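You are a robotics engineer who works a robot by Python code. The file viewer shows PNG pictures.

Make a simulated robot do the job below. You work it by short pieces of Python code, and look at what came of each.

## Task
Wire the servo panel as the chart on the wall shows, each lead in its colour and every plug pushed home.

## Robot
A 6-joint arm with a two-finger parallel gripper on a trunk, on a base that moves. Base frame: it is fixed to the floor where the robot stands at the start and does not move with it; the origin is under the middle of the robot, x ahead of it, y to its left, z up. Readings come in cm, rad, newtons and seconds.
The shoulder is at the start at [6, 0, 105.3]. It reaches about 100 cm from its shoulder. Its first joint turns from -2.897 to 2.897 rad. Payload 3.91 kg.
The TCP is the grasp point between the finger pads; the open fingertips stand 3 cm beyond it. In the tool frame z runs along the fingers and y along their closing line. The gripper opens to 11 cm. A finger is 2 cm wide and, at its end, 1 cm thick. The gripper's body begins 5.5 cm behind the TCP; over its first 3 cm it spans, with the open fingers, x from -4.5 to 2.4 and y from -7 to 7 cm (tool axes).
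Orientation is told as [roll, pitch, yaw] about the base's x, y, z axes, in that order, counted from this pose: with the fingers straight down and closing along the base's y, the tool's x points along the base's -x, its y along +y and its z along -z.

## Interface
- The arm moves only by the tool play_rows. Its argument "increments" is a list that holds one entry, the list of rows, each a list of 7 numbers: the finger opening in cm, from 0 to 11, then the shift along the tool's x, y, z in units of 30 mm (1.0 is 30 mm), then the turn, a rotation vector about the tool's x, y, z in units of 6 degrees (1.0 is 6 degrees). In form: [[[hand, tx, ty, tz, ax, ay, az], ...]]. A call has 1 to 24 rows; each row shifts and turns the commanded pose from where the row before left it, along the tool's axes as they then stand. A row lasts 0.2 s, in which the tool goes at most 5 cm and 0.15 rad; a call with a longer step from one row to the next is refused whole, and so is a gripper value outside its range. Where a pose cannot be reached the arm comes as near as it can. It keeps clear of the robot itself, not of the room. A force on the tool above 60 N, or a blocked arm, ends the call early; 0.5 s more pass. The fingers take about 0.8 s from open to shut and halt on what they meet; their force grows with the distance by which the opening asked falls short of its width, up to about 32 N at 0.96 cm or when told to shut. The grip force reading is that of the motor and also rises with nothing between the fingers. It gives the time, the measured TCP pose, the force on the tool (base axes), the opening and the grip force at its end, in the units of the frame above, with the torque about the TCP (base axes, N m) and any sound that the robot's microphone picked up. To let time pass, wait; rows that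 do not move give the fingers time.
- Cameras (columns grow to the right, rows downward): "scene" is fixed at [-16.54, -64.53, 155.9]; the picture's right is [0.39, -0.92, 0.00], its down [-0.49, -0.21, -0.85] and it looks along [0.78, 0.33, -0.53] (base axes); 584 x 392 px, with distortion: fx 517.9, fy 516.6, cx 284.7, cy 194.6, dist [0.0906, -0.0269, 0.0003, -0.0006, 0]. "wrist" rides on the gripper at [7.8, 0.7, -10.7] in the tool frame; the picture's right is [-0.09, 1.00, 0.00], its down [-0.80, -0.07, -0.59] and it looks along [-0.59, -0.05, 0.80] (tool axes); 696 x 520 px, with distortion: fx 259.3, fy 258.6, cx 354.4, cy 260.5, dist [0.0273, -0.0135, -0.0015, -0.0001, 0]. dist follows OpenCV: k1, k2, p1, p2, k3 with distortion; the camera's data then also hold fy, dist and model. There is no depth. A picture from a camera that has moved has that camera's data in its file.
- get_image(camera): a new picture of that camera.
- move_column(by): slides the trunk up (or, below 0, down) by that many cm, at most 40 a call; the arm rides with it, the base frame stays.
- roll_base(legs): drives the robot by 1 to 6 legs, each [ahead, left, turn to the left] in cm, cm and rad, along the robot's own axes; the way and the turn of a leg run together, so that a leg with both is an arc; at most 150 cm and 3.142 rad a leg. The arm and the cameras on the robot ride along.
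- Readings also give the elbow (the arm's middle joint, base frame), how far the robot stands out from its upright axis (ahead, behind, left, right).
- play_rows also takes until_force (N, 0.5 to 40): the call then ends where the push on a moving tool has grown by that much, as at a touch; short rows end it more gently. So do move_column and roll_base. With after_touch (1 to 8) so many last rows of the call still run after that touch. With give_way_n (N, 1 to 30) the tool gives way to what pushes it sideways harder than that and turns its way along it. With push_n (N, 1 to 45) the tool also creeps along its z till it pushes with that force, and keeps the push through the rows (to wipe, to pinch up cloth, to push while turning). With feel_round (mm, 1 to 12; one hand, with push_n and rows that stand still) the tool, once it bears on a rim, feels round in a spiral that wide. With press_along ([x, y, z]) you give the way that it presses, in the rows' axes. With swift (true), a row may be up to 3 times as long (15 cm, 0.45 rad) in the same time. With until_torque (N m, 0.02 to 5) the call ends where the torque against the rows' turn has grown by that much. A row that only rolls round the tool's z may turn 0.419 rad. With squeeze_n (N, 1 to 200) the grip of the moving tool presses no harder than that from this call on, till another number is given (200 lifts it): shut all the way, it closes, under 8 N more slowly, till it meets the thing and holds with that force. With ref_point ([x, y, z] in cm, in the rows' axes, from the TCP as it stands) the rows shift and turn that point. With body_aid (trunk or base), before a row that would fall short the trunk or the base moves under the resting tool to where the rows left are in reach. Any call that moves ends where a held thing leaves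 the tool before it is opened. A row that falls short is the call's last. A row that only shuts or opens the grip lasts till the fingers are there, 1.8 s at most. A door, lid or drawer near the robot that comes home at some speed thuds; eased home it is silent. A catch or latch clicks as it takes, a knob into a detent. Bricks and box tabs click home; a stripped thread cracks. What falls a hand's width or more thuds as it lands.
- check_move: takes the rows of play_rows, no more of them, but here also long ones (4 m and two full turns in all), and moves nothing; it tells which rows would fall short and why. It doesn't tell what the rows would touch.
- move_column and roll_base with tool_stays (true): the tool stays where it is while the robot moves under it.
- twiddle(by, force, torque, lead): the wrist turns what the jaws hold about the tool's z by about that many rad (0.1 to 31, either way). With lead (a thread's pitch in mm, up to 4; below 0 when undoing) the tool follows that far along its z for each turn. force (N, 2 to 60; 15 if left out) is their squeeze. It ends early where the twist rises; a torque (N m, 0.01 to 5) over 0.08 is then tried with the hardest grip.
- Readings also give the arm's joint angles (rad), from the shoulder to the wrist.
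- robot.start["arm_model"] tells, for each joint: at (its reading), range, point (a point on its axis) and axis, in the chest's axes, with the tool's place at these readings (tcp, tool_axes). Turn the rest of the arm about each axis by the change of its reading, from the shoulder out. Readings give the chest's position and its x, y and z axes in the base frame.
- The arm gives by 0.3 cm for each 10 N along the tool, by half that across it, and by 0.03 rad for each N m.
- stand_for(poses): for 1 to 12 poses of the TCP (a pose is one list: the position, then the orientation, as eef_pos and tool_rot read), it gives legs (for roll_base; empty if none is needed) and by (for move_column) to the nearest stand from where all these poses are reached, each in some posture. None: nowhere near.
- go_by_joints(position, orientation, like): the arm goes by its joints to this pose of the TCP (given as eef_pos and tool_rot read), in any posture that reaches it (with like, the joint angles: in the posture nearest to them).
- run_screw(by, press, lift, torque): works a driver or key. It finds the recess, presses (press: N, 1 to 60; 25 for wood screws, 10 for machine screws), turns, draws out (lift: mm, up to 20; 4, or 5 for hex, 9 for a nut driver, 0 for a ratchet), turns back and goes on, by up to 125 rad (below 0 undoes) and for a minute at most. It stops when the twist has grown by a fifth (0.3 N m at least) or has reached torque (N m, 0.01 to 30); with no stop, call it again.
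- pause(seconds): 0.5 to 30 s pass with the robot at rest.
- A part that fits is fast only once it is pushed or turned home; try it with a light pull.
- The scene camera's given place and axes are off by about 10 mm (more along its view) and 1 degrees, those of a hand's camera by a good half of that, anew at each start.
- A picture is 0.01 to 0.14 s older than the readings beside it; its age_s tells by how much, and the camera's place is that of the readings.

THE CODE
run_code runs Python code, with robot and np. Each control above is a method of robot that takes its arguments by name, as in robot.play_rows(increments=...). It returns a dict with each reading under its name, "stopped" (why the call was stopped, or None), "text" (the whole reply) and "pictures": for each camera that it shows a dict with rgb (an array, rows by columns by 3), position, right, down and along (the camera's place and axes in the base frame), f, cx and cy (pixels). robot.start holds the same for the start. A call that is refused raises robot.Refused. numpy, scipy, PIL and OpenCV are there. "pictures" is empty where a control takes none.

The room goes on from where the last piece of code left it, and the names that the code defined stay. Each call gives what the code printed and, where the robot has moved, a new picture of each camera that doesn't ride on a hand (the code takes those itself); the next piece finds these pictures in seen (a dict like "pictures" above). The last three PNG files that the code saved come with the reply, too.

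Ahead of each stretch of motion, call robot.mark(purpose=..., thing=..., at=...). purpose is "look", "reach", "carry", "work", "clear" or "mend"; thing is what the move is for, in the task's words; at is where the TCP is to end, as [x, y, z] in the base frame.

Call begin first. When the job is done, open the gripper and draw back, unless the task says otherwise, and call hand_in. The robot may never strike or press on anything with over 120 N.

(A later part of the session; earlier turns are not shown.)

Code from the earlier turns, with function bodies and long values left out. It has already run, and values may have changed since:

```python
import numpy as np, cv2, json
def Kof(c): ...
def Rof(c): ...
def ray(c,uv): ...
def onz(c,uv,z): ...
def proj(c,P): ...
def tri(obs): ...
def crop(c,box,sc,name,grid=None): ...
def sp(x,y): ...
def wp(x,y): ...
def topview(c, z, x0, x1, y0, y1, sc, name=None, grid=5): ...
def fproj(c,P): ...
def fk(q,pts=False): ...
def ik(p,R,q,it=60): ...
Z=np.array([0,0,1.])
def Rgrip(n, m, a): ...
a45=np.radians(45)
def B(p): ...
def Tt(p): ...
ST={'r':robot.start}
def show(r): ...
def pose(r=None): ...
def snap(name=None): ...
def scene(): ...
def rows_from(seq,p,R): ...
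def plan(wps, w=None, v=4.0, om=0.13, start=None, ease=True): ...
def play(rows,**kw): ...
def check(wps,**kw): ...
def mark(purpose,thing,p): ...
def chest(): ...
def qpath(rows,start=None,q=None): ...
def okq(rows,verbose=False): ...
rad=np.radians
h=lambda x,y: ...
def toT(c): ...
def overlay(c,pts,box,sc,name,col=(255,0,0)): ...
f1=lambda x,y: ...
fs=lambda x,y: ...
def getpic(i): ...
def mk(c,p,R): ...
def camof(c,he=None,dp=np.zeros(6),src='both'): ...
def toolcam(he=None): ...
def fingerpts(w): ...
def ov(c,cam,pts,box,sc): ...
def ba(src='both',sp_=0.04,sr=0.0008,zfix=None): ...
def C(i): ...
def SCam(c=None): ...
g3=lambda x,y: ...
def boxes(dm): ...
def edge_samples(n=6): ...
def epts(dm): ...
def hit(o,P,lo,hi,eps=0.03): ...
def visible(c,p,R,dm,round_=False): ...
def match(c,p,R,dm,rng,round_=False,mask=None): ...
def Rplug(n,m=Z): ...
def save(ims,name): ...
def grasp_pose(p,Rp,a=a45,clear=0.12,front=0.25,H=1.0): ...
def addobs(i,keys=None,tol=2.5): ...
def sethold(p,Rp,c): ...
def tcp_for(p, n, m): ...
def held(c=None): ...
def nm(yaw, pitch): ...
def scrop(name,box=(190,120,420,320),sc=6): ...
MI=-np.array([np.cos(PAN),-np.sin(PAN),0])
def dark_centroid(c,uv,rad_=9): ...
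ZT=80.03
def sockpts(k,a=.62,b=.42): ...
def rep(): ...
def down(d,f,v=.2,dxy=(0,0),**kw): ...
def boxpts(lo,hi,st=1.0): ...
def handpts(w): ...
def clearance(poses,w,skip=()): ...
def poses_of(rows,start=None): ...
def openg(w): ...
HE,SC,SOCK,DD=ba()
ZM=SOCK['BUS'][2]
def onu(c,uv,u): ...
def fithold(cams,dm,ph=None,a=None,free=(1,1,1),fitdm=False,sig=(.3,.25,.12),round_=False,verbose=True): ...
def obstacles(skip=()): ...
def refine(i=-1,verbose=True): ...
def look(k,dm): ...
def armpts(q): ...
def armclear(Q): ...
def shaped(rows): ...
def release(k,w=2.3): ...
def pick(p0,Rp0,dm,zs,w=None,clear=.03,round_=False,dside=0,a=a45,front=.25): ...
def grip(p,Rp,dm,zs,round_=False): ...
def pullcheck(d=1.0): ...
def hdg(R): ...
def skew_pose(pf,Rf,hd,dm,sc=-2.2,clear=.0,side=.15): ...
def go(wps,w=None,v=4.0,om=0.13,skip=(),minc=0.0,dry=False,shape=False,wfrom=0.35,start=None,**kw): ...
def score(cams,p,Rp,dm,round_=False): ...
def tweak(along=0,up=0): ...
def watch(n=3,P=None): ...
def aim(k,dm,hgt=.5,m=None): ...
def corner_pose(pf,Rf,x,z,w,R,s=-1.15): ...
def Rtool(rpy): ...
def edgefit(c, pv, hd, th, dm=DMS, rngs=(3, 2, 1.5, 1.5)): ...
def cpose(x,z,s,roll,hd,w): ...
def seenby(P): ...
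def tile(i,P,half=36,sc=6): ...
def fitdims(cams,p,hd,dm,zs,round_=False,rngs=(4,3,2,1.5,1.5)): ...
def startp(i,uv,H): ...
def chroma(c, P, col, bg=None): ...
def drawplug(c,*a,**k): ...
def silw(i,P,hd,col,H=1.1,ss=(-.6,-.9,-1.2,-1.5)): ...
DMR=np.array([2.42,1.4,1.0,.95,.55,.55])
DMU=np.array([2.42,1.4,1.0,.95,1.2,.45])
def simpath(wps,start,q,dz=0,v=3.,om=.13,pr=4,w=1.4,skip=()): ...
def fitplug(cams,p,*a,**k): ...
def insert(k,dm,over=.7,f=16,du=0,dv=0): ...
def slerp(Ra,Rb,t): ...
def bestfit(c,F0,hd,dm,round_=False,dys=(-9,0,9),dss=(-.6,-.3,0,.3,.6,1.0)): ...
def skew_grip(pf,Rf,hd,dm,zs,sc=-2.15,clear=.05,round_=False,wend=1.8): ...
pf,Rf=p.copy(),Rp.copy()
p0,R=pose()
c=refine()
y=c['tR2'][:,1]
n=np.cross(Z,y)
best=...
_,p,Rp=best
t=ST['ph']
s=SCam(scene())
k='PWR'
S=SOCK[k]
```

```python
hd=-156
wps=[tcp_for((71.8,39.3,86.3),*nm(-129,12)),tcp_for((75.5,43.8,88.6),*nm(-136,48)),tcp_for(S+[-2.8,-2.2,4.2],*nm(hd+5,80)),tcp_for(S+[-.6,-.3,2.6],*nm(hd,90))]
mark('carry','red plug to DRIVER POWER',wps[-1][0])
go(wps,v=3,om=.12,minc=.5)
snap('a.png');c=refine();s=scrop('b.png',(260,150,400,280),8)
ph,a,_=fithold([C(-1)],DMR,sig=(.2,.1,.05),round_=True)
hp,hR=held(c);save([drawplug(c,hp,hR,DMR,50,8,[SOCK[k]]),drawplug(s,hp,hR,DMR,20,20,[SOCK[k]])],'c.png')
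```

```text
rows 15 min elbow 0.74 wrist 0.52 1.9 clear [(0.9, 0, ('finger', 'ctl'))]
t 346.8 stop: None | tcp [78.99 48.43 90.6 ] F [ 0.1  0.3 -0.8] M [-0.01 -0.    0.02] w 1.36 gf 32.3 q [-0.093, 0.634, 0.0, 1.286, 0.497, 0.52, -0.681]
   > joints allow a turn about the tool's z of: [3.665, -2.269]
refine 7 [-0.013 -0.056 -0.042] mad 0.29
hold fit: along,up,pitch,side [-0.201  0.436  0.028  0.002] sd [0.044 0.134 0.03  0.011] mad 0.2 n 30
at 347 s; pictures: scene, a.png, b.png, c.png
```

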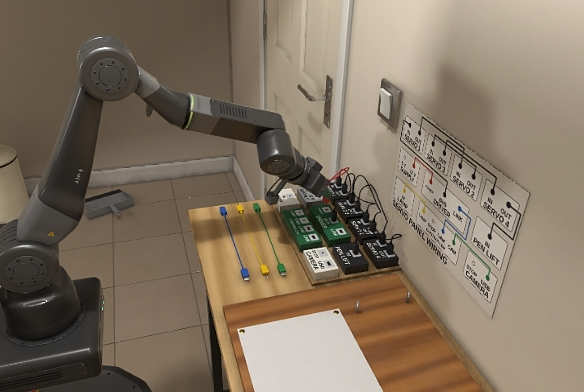

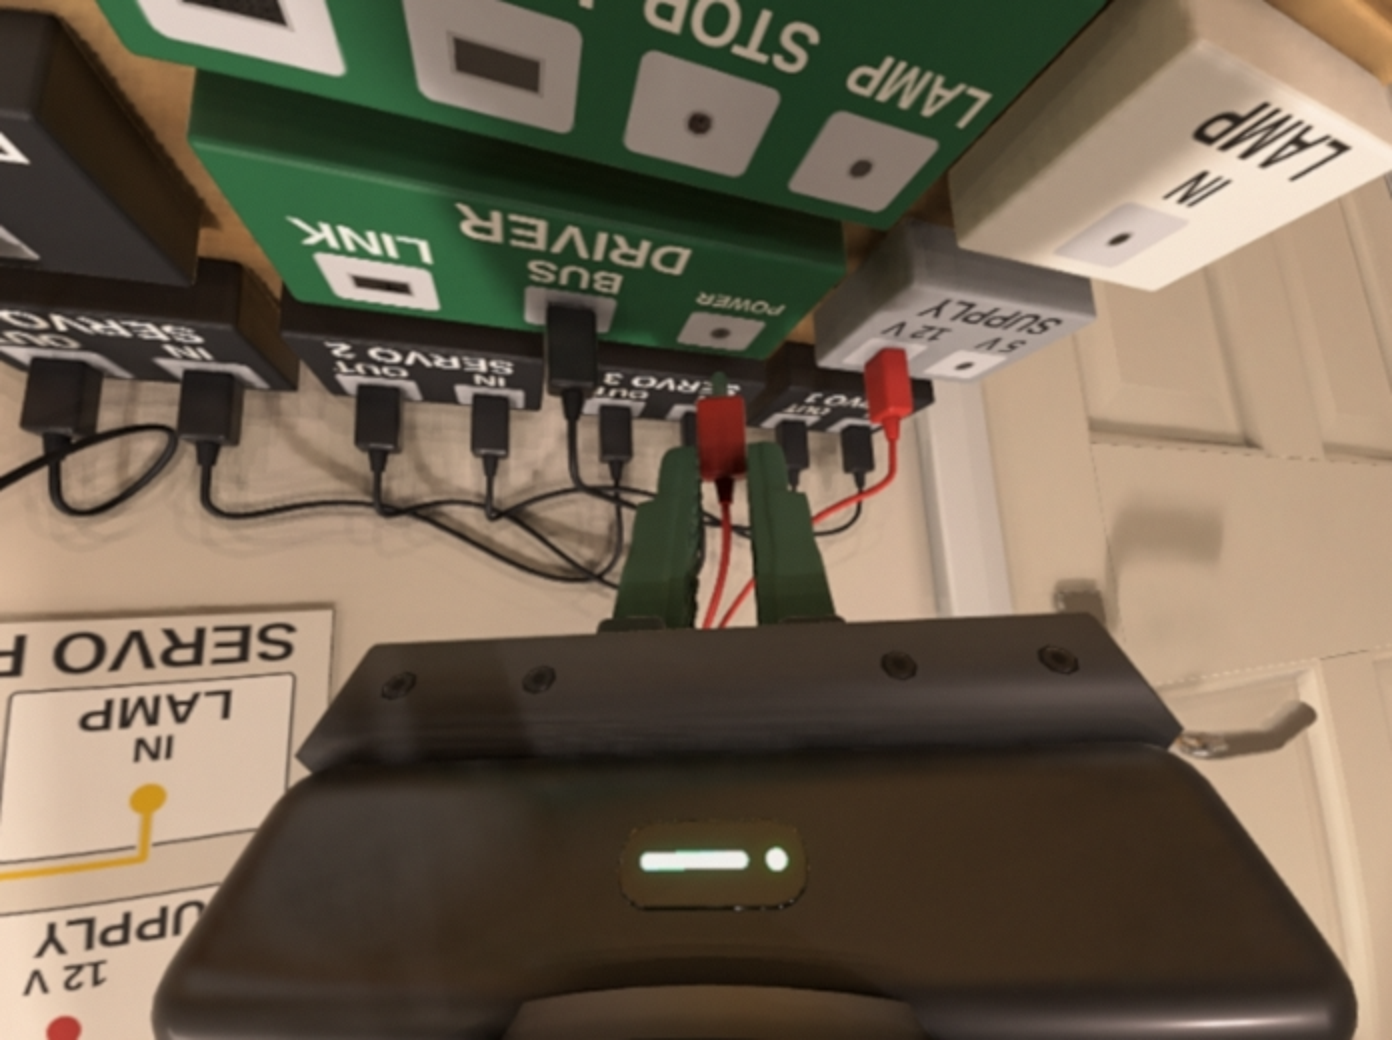

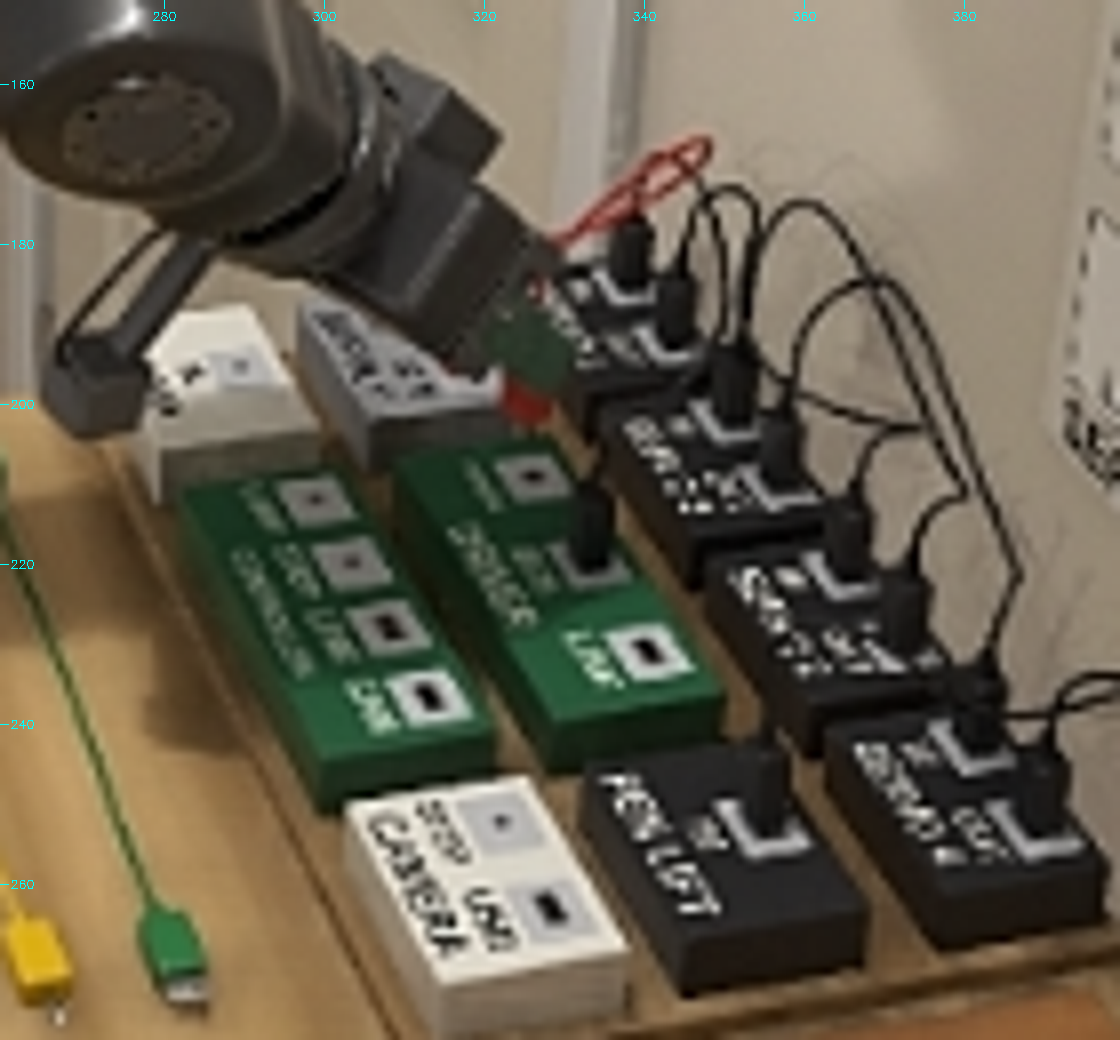

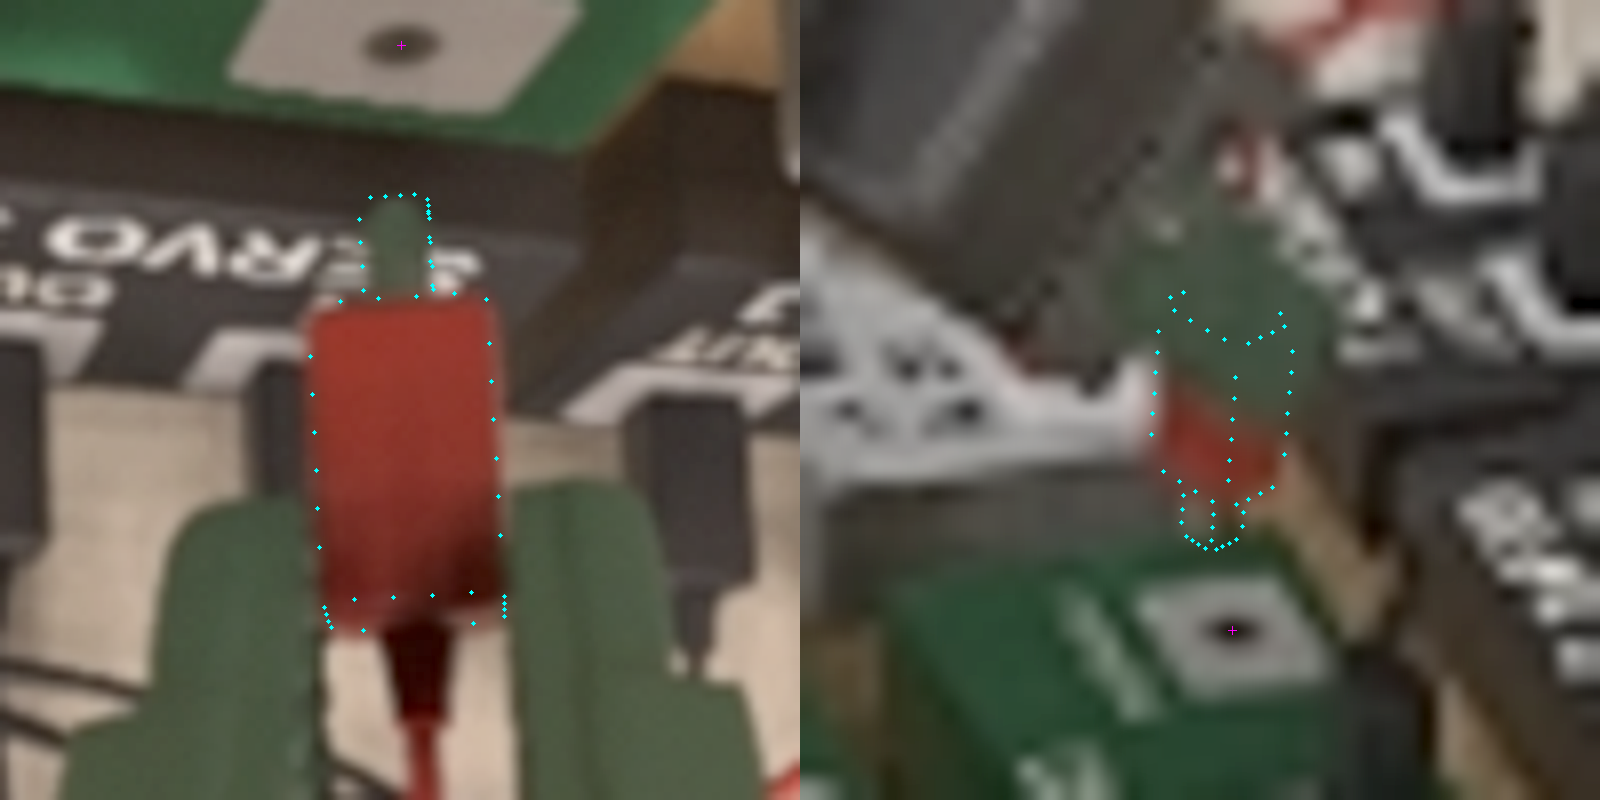

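```python
tweak(-.04,.02)
m_=nm(hd,90)[1]
aim(k,DMR,hgt=.45,m=m_)
c=refine();s=SCam(scene());hp,hR=held(c);print(hp-SOCK[k])
save([drawplug(c,hp,hR,DMR,50,8,[SOCK[k]]),drawplug(s,hp,hR,DMR,20,20,[SOCK[k]])],'c.png')
```

```text
refine 7 [-0.013 -0.056 -0.042] mad 0.29
rows 3 min elbow 1.28 wrist 0.5 0.51 clear []
t 347.8 stop: None | tcp [79.6  48.91 89.18] F [-0.2  0.2 -0.2] M [ 0.02 -0.01 -0.02] w 1.36 gf 31.6 q [-0.101, 0.661, 0.0, 1.278, 0.499, 0.506, -0.691]
   > joints allow a turn about the tool's z of: [3.665, -2.269]
refine 6 [-0.062 -0.     0.076] mad 0.12
[-0.05114995  0.12786062  1.40870322]
at 348 s; pictures: scene, c.png
```

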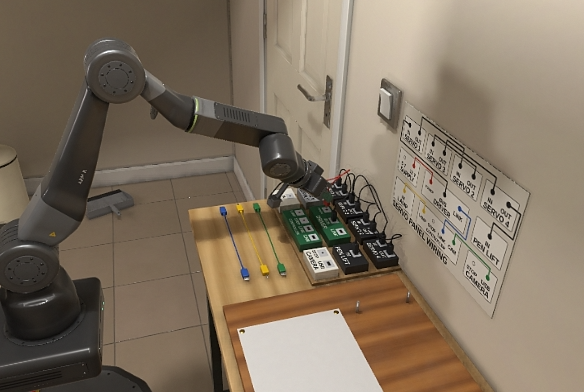

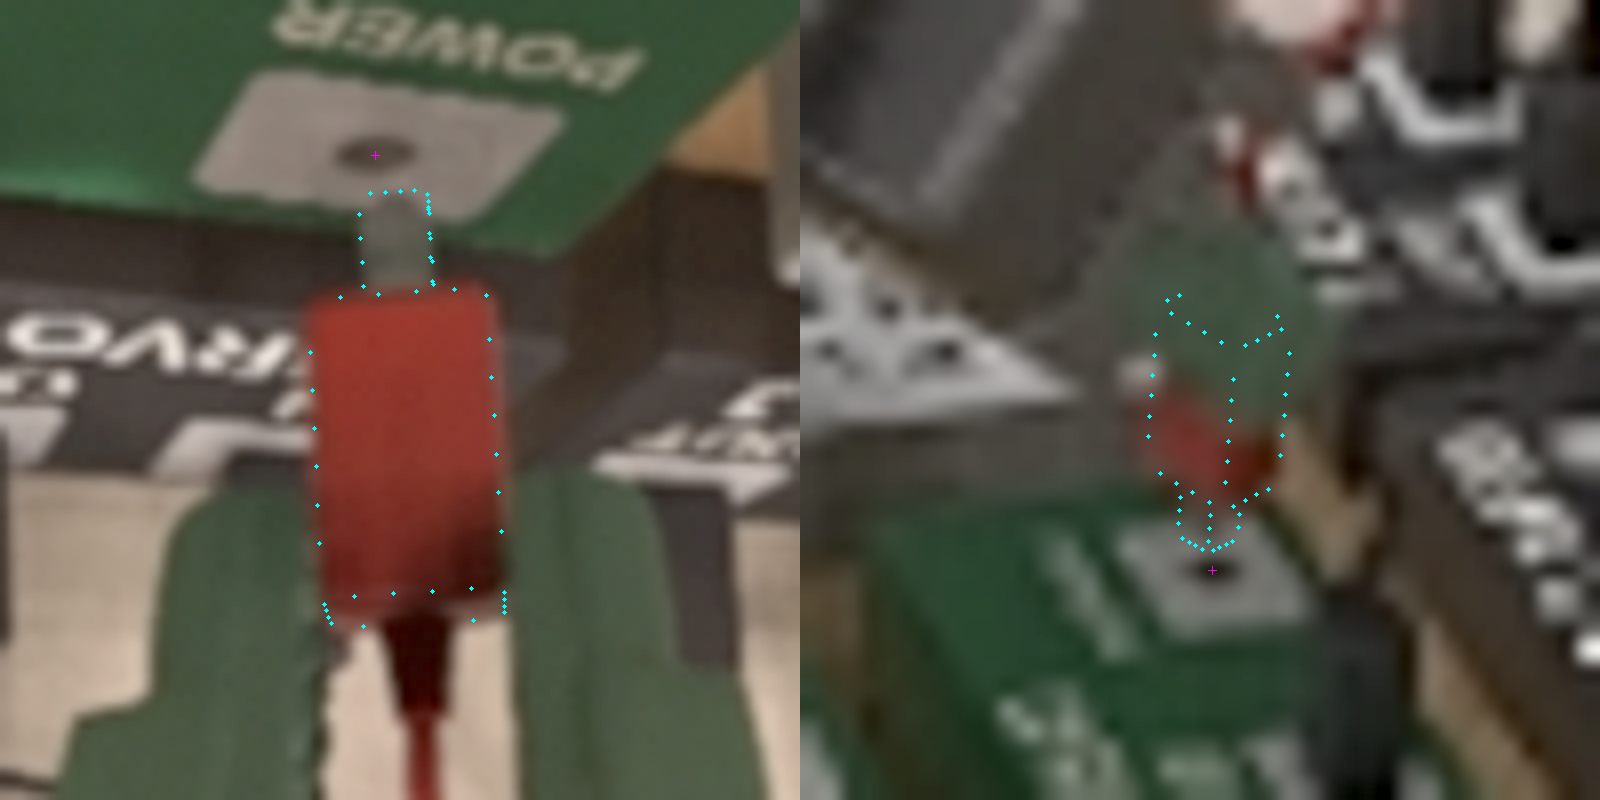

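```python
tweak(0,.04)
r=insert(k,DMR,over=.6,f=14)
look(k,DMR)
```

```text
refine 6 [-0.062 -0.     0.076] mad 0.12
error [-0.09  0.11  1.41]
t 350.8 stop: stopped in row 11: the force on the tool changed by as much as was asked; the commanded pose now lies on the row's line, as far along as the tool got | tcp [79.6  48.67 87.9 ] F [-3.6  2.6  3.9] M [0.08 0.06 0.07] w 1.36 gf 32.0 q [-0.089, 0.681, 0.0, 1.281, 0.557, 0.49, -0.754]
   > joints allow a turn about the tool's z of: [3.665, -2.269]
   > heard: snap
   > stopped in row 11: the force on the tool changed by as much as was asked; the commanded pose now lies on the row's line, as far along as the tool got
   plug face [81.62 49.62 83.46] above socket 0.0 nose [ 0.001  0.007 -1.   ]
at 351 s; pictures: scene, c.png
```

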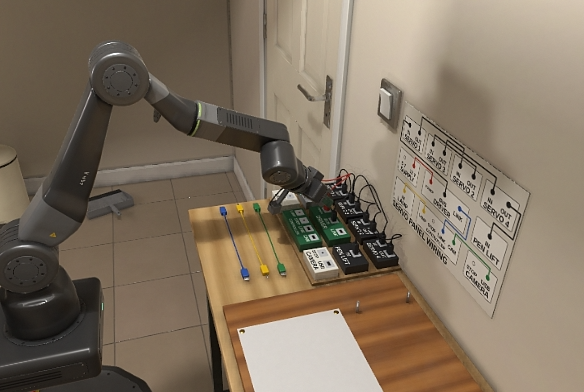

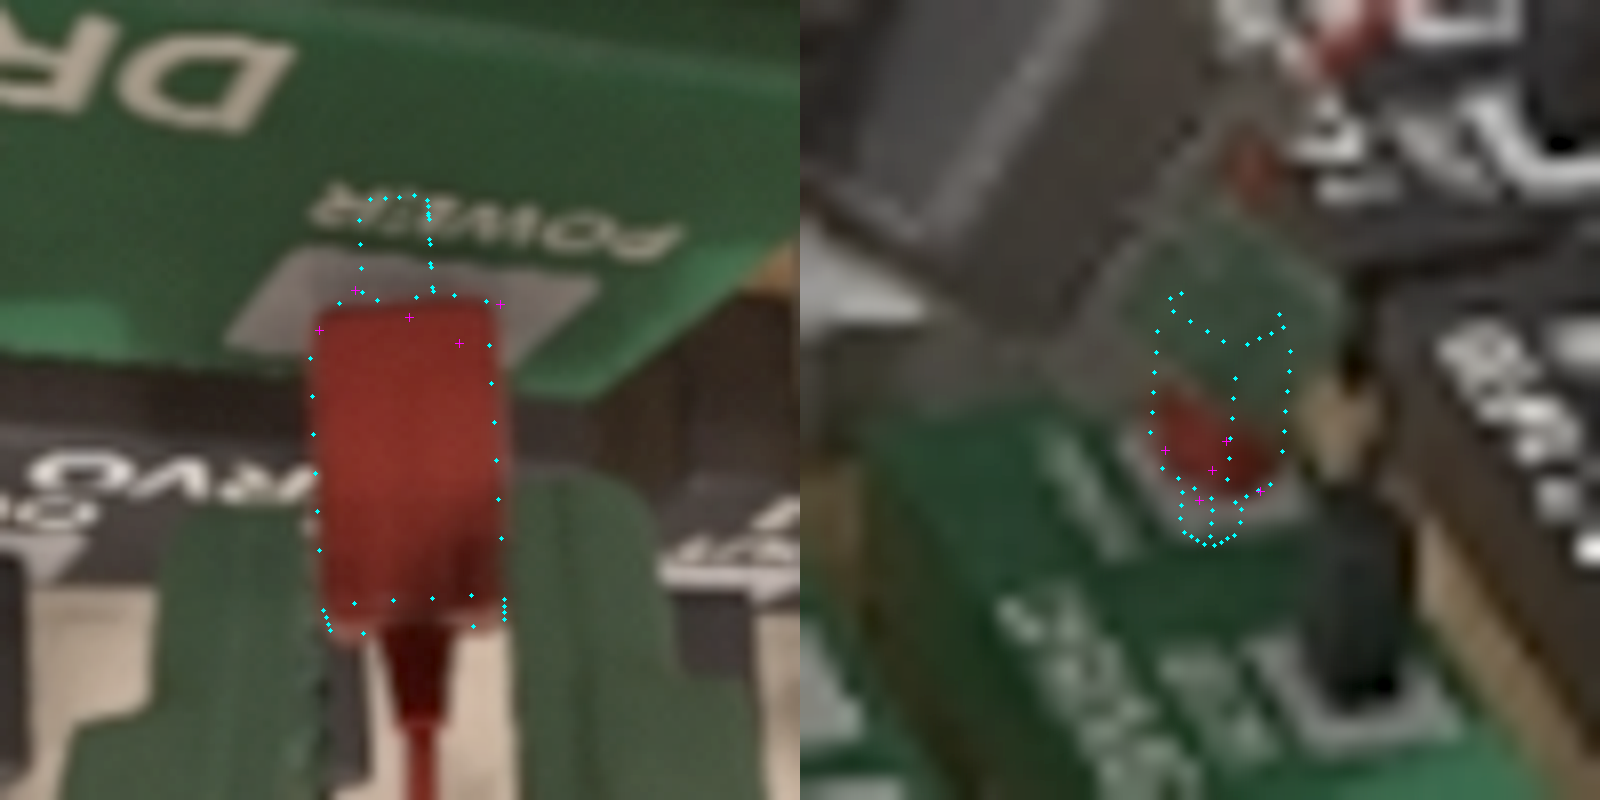

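```python
r=pullcheck(.45)
if Tt(r['ft_force'])[2]<-2: release(k,w=2.0)
pB=np.array([56.25,32.52,ZT+.5]);RB=Rplug(nm(-89.5,0)[0]);g,Rg=grasp_pose(pB,RB,clear=.05)
p,R=pose();q=ST['r']['joint angles']
w1=[(p-4.5*R[:,2],R),((66,42,93),slerp(R,Rg,.5)),(g+[0,.6,3.2],Rg)]
st,q1=simpath(w1,(p,R),q,skip=['PWR'],w=2.1,v=4,om=.145)
st,q1=simpath([(g,Rg)],st,q1)
ST['ph'],ST['a']=np.array([.5,0,3.9]),a45
u_=56.3
w2=[tcp_for((u_,36,85.5),*nm(-90,8)),tcp_for((u_,41.5,92.5),*nm(-90,30)),tcp_for((u_,50.5,97.5),*nm(-90,52)),tcp_for((u_,57.8,100.5),*nm(-90,68)),tcp_for((u_,57.5,104.8),*nm(-90,70))]
st2,q2=simpath(w2,st,q1)
st3,q3=simpath([tcp_for((72.9,56.2,104.8),*nm(-90,70))],st2,q2)
k='DLINK';T_=np.array([72.9,60.8,0]);d=SOCK[k]-T_;d[2]=0;D_=np.linalg.norm(d);d/=D_;print(D_)
for dz in (0,-6):
    st4,q4=simpath([tcp_for((73.2,55.6,103.2),*nm(-90,70)),tcp_for(T_+11*d+100.4*Z,*nm(-90,70)),tcp_for(T_+17*d+95.3*Z,*nm(-105,72)),tcp_for(T_+20.5*d+90.5*Z,*nm(-140,80)),tcp_for(SOCK[k]+[-.6,0,3.0],-Z,MI),tcp_for(SOCK[k],-Z,MI)],st3,q3,dz,v=1.7,om=.11,pr=1 if dz==0 else 0)
```

```text
t 351.7 stop: None | tcp [79.67 48.83 87.95] F [-0.6  1.7 -7.2] M [0.02 0.21 0.01] w 1.36 gf 32.3 q [-0.096, 0.681, 0.0, 1.281, 0.517, 0.496, -0.71]
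   > mean force: [0.72, 2.13, -5.76]
   > joints allow a turn about the tool's z of: [3.665, -2.269]
   plug face [81.64 49.73 83.47] above socket 0.02 nose [-0.012 -0.    -1.   ]
t 353.9 stop: None | tcp [79.63 48.86 88.03] F [-0.  -0.6 -0.4] M [-0.03  0.01 -0.01] w 1.96 gf 0.0 q [-0.098, 0.681, 0.0, 1.285, 0.524, 0.482, -0.721]
   > mean force: [0.04, 0.12, -0.33]
   > joints allow a turn about the tool's z of: [3.665, -2.269]
rows 16 ok elbow min 1.31 |wrist| min 0.5 max step 0.13 end [-0.27  0.56  1.82 -0.84  1.17 -0.82  0.  ] []
rows 3 ok elbow min 1.82 |wrist| min 1.1 max step 0.03 end [-0.25  0.62  1.85 -0.89  1.1  -0.75  0.  ] [(0.05, 2, ('finger', 'table'))]
rows 13 ok elbow min 1.18 |wrist| min 1.12 max step 0.14 end [-0.24  0.26  1.18  0.42  1.59 -1.32  0.  ] []
rows 7 ok elbow min 0.61 |wrist| min 1.6 max step 0.11 end [-0.15  0.67  0.61  0.44  1.78 -1.32  0.  ] []
22.883890005792296
rows 25 ok elbow min 0.53 |wrist| min 0.22 max step 0.25 end [-0.06  0.69  1.45 -0.15  0.22  0.18  0.  ] [(0.28, 24, ('finger', 'drv'))]
[[-0.15  0.68  0.63  0.44  1.76 -1.34  0.  ]
 [-0.14  0.69  0.64  0.44  1.74 -1.36  0.  ]
 [-0.12  0.71  0.62  0.44  1.75 -1.38  0.  ]
 [-0.09  0.74  0.58  0.44  1.76 -1.4   0.  ]
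 [-0.07  0.78  0.54  0.44  1.78 -1.41  0.  ]
 [-0.05  0.79  0.53  0.45  1.77 -1.42  0.  ]
 [-0.03  0.8   0.56  0.45  1.73 -1.4   0.  ]
 [-0.    0.8   0.58  0.45  1.69 -1.38  0.  ]
 [ 0.02  0.8   0.61  0.46  1.64 -1.36  0.  ]
 [ 0.03  0.8   0.65  0.46  1.59 -1.34  0.  ]
 [ 0.05  0.78  0.71  0.47  1.51 -1.29  0.  ]
 [ 0.06  0.76  0.77  0.48  1.42 -1.24  0.  ]
 [ 0.07  0.74  0.84  0.49  1.32 -1.18  0.  ]
 [ 0.07  0.72  0.9   0.49  1.23 -1.11  0.  ]
 [ 0.08  0.71  0.96  0.49  1.13 -1.04  0.  ]
 [ 0.07  0.69  1.02  0.49  1.03 -0.96  0.  ]
 [ 0.06  0.67  1.08  0.48  0.92 -0.88  0.  ]
 [ 0.05  0.65  1.14  0.45  0.81 -0.79  0.  ]
 [ 0.03  0.64  1.2   0.41  0.7  -0.68  0.  ]
 [ 0.01  0.63  1.26  0.35  0.58 -0.54  0.  ]
 [-0.01  0.62  1.32  0.25  0.47 -0.36  0.  ]
 [-0.04  0.63  1.39  0.07  0.36 -0.11  0.  ]
 [-0.06  0.64  1.44 -0.12  0.27  0.15  0.  ]
 [-0.06  0.67  1.45 -0.14  0.24  0.16  0.  ]
 [-0.06  0.69  1.45 -0.15  0.22  0.18  0.  ]]
rows 25 ok elbow min 0.32 |wrist| min 0.37 max step 0.22 end [-0.06  0.61  1.38 -0.09  0.37  0.12  0.  ] [(0.28, 24, ('finger', 'drv'))]
at 354 s; pictures: scene
```

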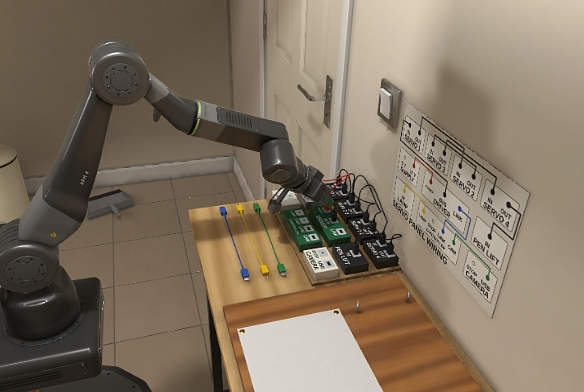

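```python
mark('reach','blue lead',g)
go(w1,w=2.1,om=.145,minc=.5,skip=['PWR'])
snap('a.png');c=refine()
ST['col']=None
p,Rp,_=fitplug([c],pB,RB,DMU,'uvy',rngs=(4,3,2,1.5))
pp,RR,d=fitplug([c],p,Rp,DMU,'uvy',fitdm=True)
save([drawplug(c,p,Rp,DMU,35,8),drawplug(c,pp,RR,d,35,8)],'c.png')
```

```text
rows 16 min elbow 1.31 wrist 0.5 1.17 clear []
t 357.6 stop: None | tcp [56.18 35.89 86.28] F [-0.1  0.7 -0.4] M [ 0.02 -0.01 -0.03] w 2.07 gf 0.1 q [-0.257, 0.553, 0.0, 1.817, -0.843, 1.159, -0.833]
   > joints allow a turn about the tool's z of: [3.84, -2.094]
refine 2 [ 0.01  -0.01   0.006] mad 0.18
plug [56.4  32.5  80.53] nose [-0.014 -1.     0.   ] wide [ 1.    -0.014  0.   ] n 52 mad 0.25 sd [0.014 0.013 0.01 ] 
plug [56.39 32.39 80.53] nose [-0.005 -1.     0.   ] wide [ 1.    -0.005  0.   ] n 61 mad 0.04 sd [0.009 0.042 0.007 0.046 0.02  0.277 0.068 0.023 0.354] dims [2.47 1.49 0.27 0.72 1.15 0.34]
at 358 s; pictures: scene, a.png, c.png
```

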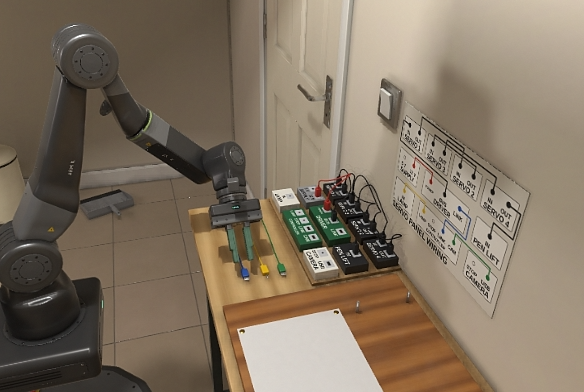

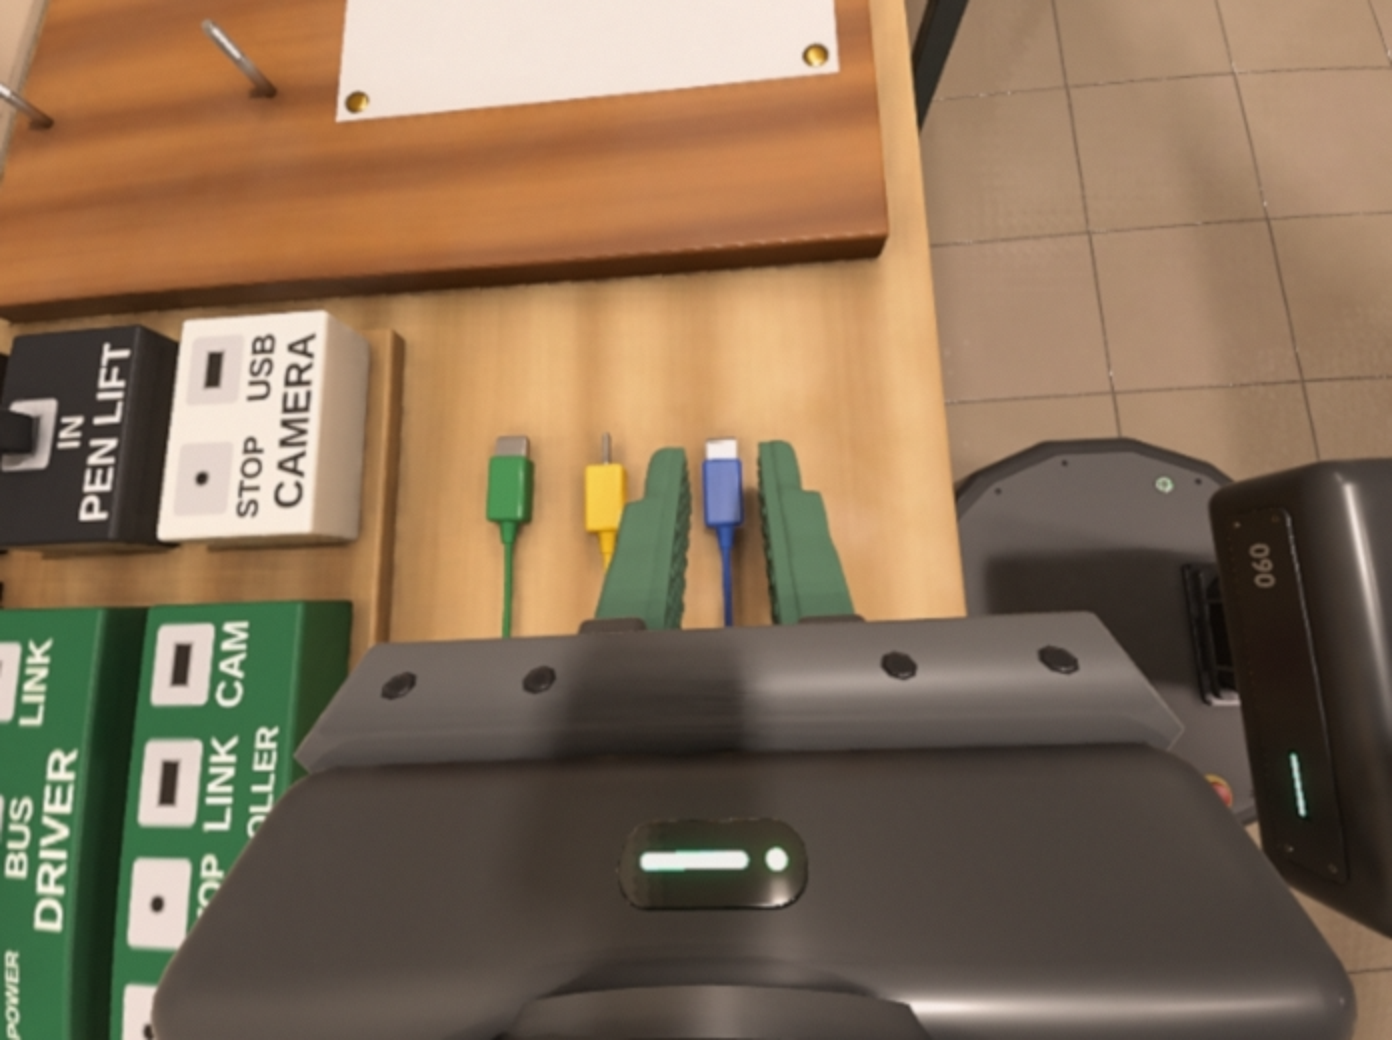

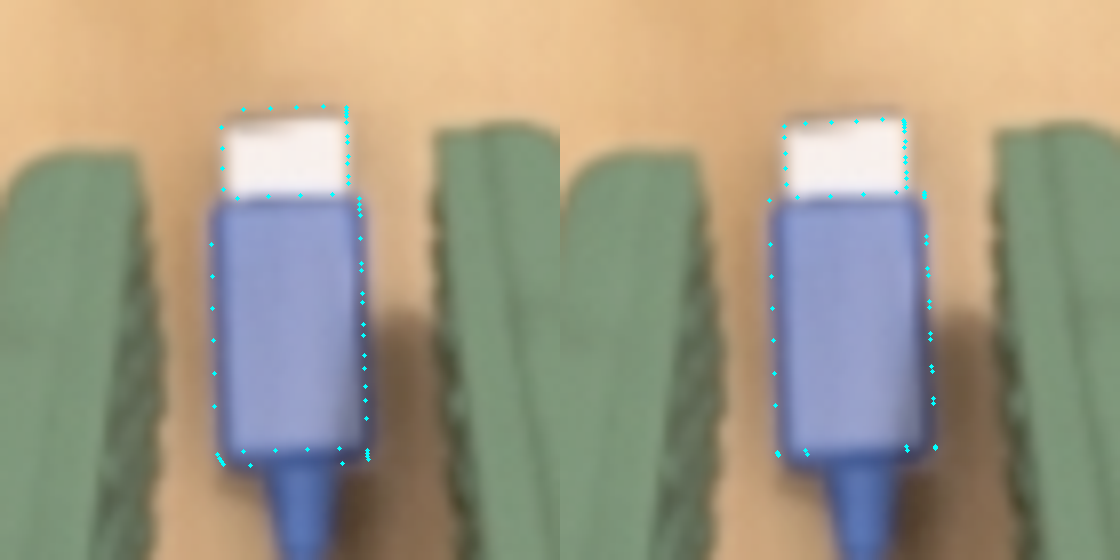

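```python
DMU=np.array([2.42,1.42,1.0,.92,1.18,.45])
p,Rp=pick(p,Rplug(nm(-90,0)[0]),DMU,ZT,clear=.08)
```

```text
refine 2 [ 0.01  -0.01   0.006] mad 0.18
plug [56.38 32.5  80.53] nose [-0.011 -1.     0.   ] wide [ 1.    -0.011  0.   ] n 52 mad 0.23 sd [0.012 0.013 0.008] 
t 359.4 stop: None | tcp [56.54 35.6  82.97] F [-0.2  0.2 -1.4] M [-0.02  0.03  0.  ] w 2.07 gf 0.1 q [-0.246, 0.623, 0.0, 1.833, -0.871, 1.117, -0.756]
   > joints allow a turn about the tool's z of: [3.665, -2.269]
refine 2 [ 0.002 -0.016  0.012] mad 0.08
plug [56.49 32.47 80.53] nose [ 0.017 -1.     0.   ] wide [1.    0.017 0.   ] n 35 mad 0.18 sd [0.012 0.013 0.008] 
in tool [ 0.47 -0.04  3.92]
at 359 s; pictures: scene, c.png
```

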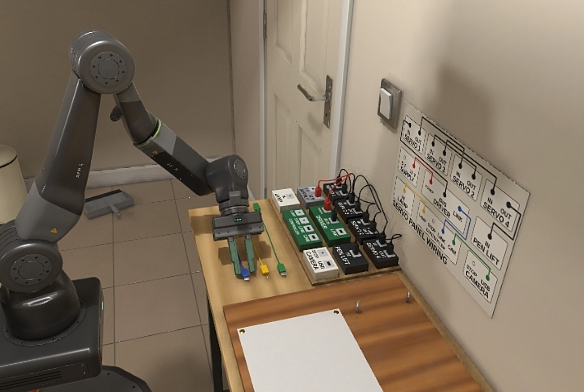

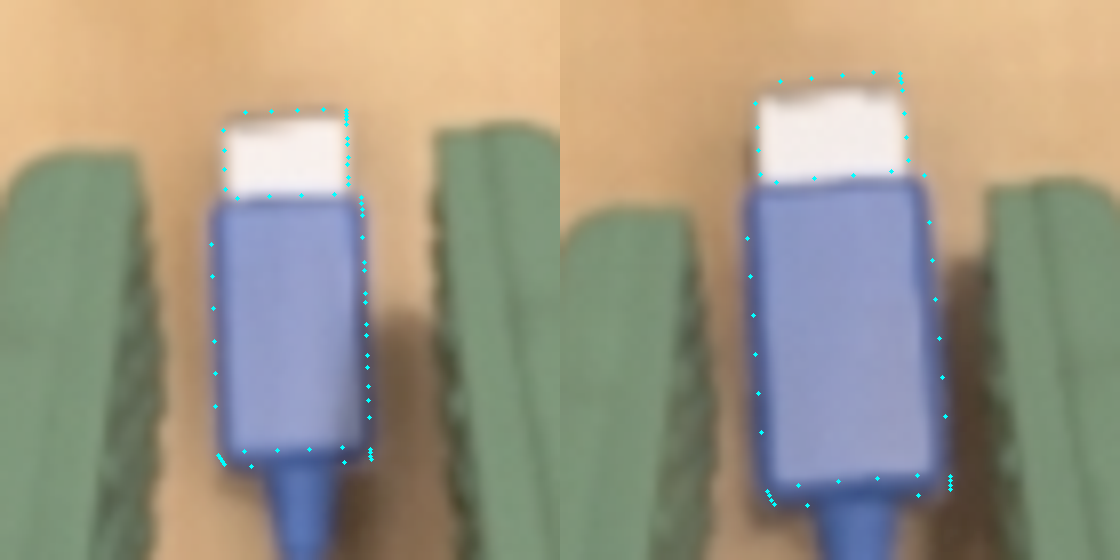

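```python
grip(p,Rp,DMU,ZT)
c=C(-1);print('corner over table',(c['tp2']+c['tR2']@np.array([-1,0,3]))[2]-ZT)
u_=56.4
end=tcp_for((73.3,56.0,104.8),*nm(-90,70))
mark('carry','blue lead',end[0])
w2=[tcp_for((u_,36,85.5),*nm(-90,8)),tcp_for((u_,41.5,92.5),*nm(-90,30)),tcp_for((u_,50.3,97.3),*nm(-90,52)),tcp_for((u_,56.6,99.6),*nm(-90,68)),tcp_for((u_,56.9,101.5),*nm(-90,70))]
go(w2,v=2.6,om=.12,minc=.3)
go([tcp_for((59.5,56.7,105),*nm(-90,70)),end],v=1.5,om=.1,shape=True,minc=1)
c,s=watch(2,held()[0]+[0,4.55,-19.2])
```

```text
t 360.2 stop: None | tcp [56.55 35.61 82.95] F [0.3 0.2 1.7] M [-0.02 -0.02 -0.01] w 1.38 gf 32.8 q [-0.248, 0.623, 0.0, 1.836, -0.88, 1.114, -0.745]
   > mean force: [0.24, 0.27, 0.24]
   > joints allow a turn about the tool's z of: [3.665, -2.269]
refine 2 [0.04  0.002 0.02 ] mad 0.26
plug [56.44 32.46 80.53] nose [-0.009 -1.     0.   ] wide [ 1.    -0.009  0.   ] n 32 mad 0.19 sd [0.011 0.013] 
hold [ 0.49 -0.02  3.97] 44.7
corner over table 0.1268805336146528
rows 14 min elbow 1.26 wrist 1.13 1.52 clear [(1.11, 0, ('finger', 'table'))]
t 363.4 stop: None | tcp [ 56.34  55.76 105.2 ] F [-0.3 -0.9  1.4] M [-0.01 -0.02  0.01] w 1.38 gf 31.7 q [-0.22, 0.278, 0.0, 1.257, 0.424, 1.525, -1.368]
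   > joints allow a turn about the tool's z of: [4.363, -1.571]
rows 17 min elbow 0.58 wrist 1.52 1.79 clear []
t 367.7 stop: None | tcp [ 73.52  54.65 108.79] F [-0.7  0.9 -0.4] M [-0.06  0.01  0.03] w 1.38 gf 32.4 q [-0.145, 0.689, 0.0, 0.569, 0.443, 1.796, -1.325]
   > joints allow a turn about the tool's z of: [4.189, -1.571]
expected face [73.5 60.4 85.8]
at 371 s; pictures: scene, b.png, a.png
```

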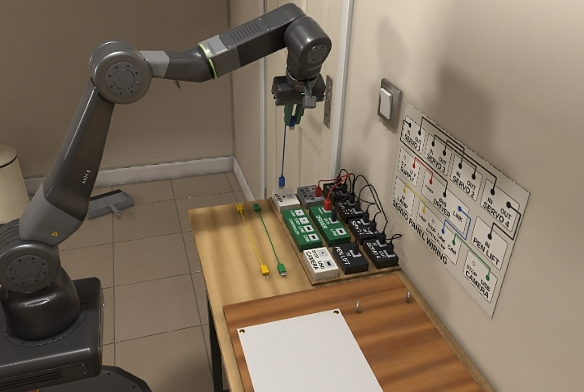

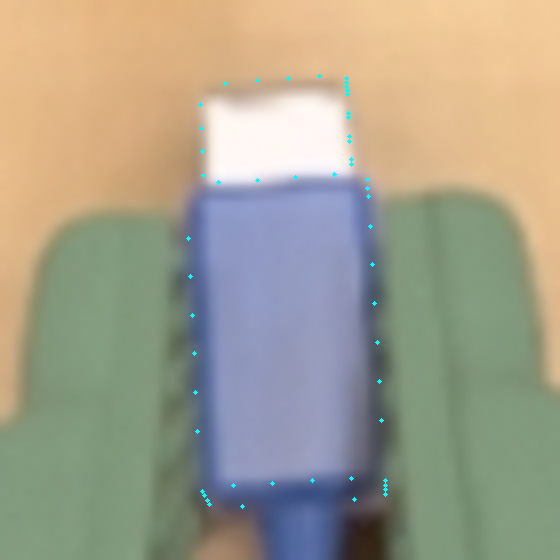

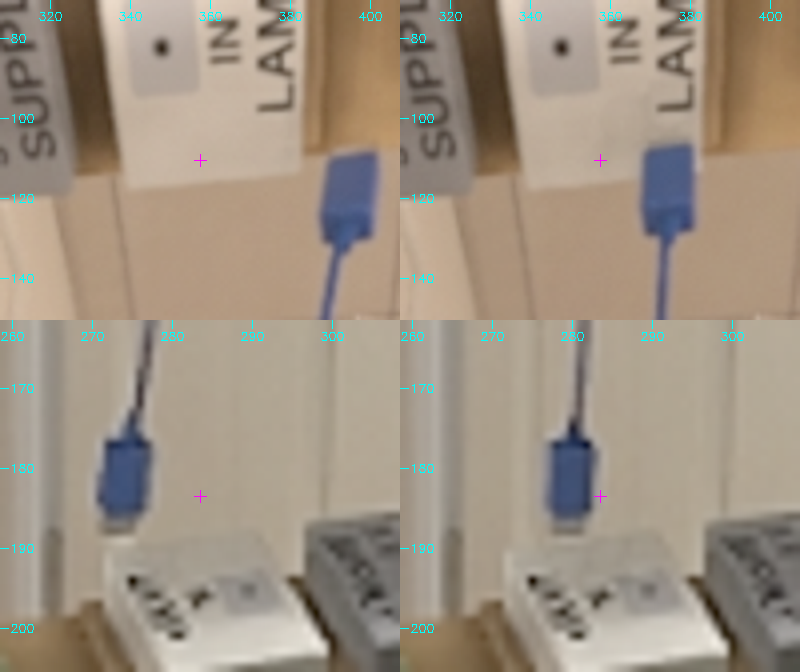

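```python
c,s=watch(2,held()[0]+[0,4.55,-19.2])
```

```text
expected face [73.5 60.4 85.8]
at 371 s; pictures: a.png
```

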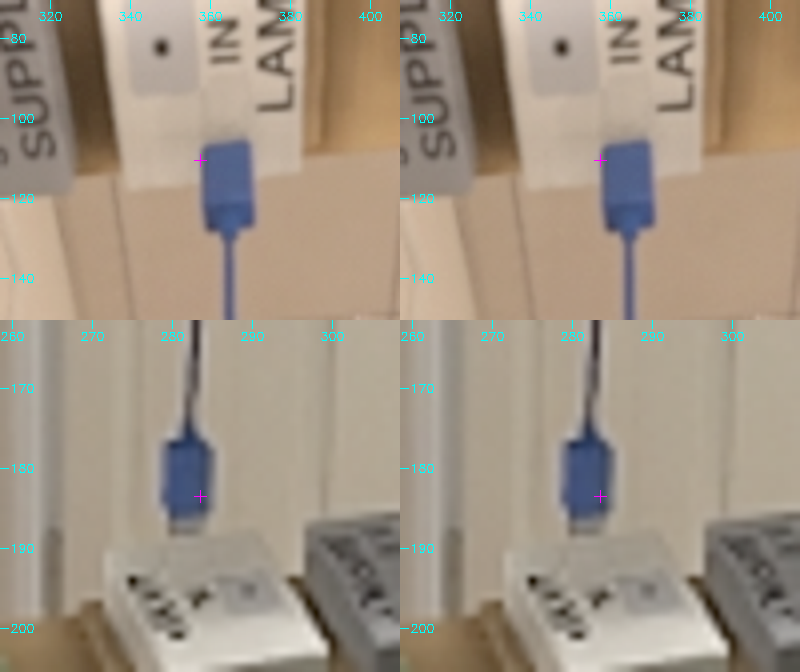

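```python
P,e=tri([(c,(363.8,106.8)),(s,(281.7,185.6))]);print(P,e,held()[0],P-held()[0])
k='DLINK';T_=np.array([72.8,60.5,0]);d=SOCK[k]-T_;d[2]=0;D_=np.linalg.norm(d);d/=D_
wps=[tcp_for((73.6,55.9,103.3),*nm(-90,70)),tcp_for(T_+11*d+100.2*Z,*nm(-90,70)),tcp_for(T_+16.8*d+95.0*Z,*nm(-105,72)),tcp_for(T_+20.3*d+90.3*Z,*nm(-140,80)),tcp_for(SOCK[k]+[-.8,0,2.8],-Z,MI)]
mark('carry','blue plug to DRIVER LINK',wps[-1][0])
go(wps,v=1.7,om=.11,minc=.5)
snap('a.png');c=refine();s=scrop('b.png',(260,150,400,280),8)
ph,a,_=fithold([C(-1)],DMU,sig=(.2,.1,.03))
hp,hR=held(c);save([drawplug(c,hp,hR,DMU,50,8,sockpts(k,.62,.25)),drawplug(s,hp,hR,DMU,20,20,sockpts(k,.62,.25))],'c.png')
```

```text
[72.77933587 59.98584941 85.86076966] [array([1. , 0.5]), array([0.4, 0.1])] [ 73.52367809  55.88249209 104.98270925] [ -0.74434222   4.10335733 -19.12193958]
rows 24 min elbow 0.53 wrist 0.28 1.78 clear []
t 376.4 stop: None | tcp [78.2  39.62 89.42] F [0.1 0.  0.1] M [-0.03 -0.02  0.  ] w 1.38 gf 32.2 q [-0.056, 0.628, 0.0, 1.454, -0.129, 0.276, 0.155]
   > joints allow a turn about the tool's z of: [2.793, -3.142]
refine 6 [ 0.006 -0.035 -0.04 ] mad 0.15
hold fit: along,up,pitch,side [-0.128  0.215 -0.12  -0.008] sd [0.035 0.1   0.018 0.008] mad 0.12 n 45
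at 379 s; pictures: scene, a.png, b.png, c.png
```

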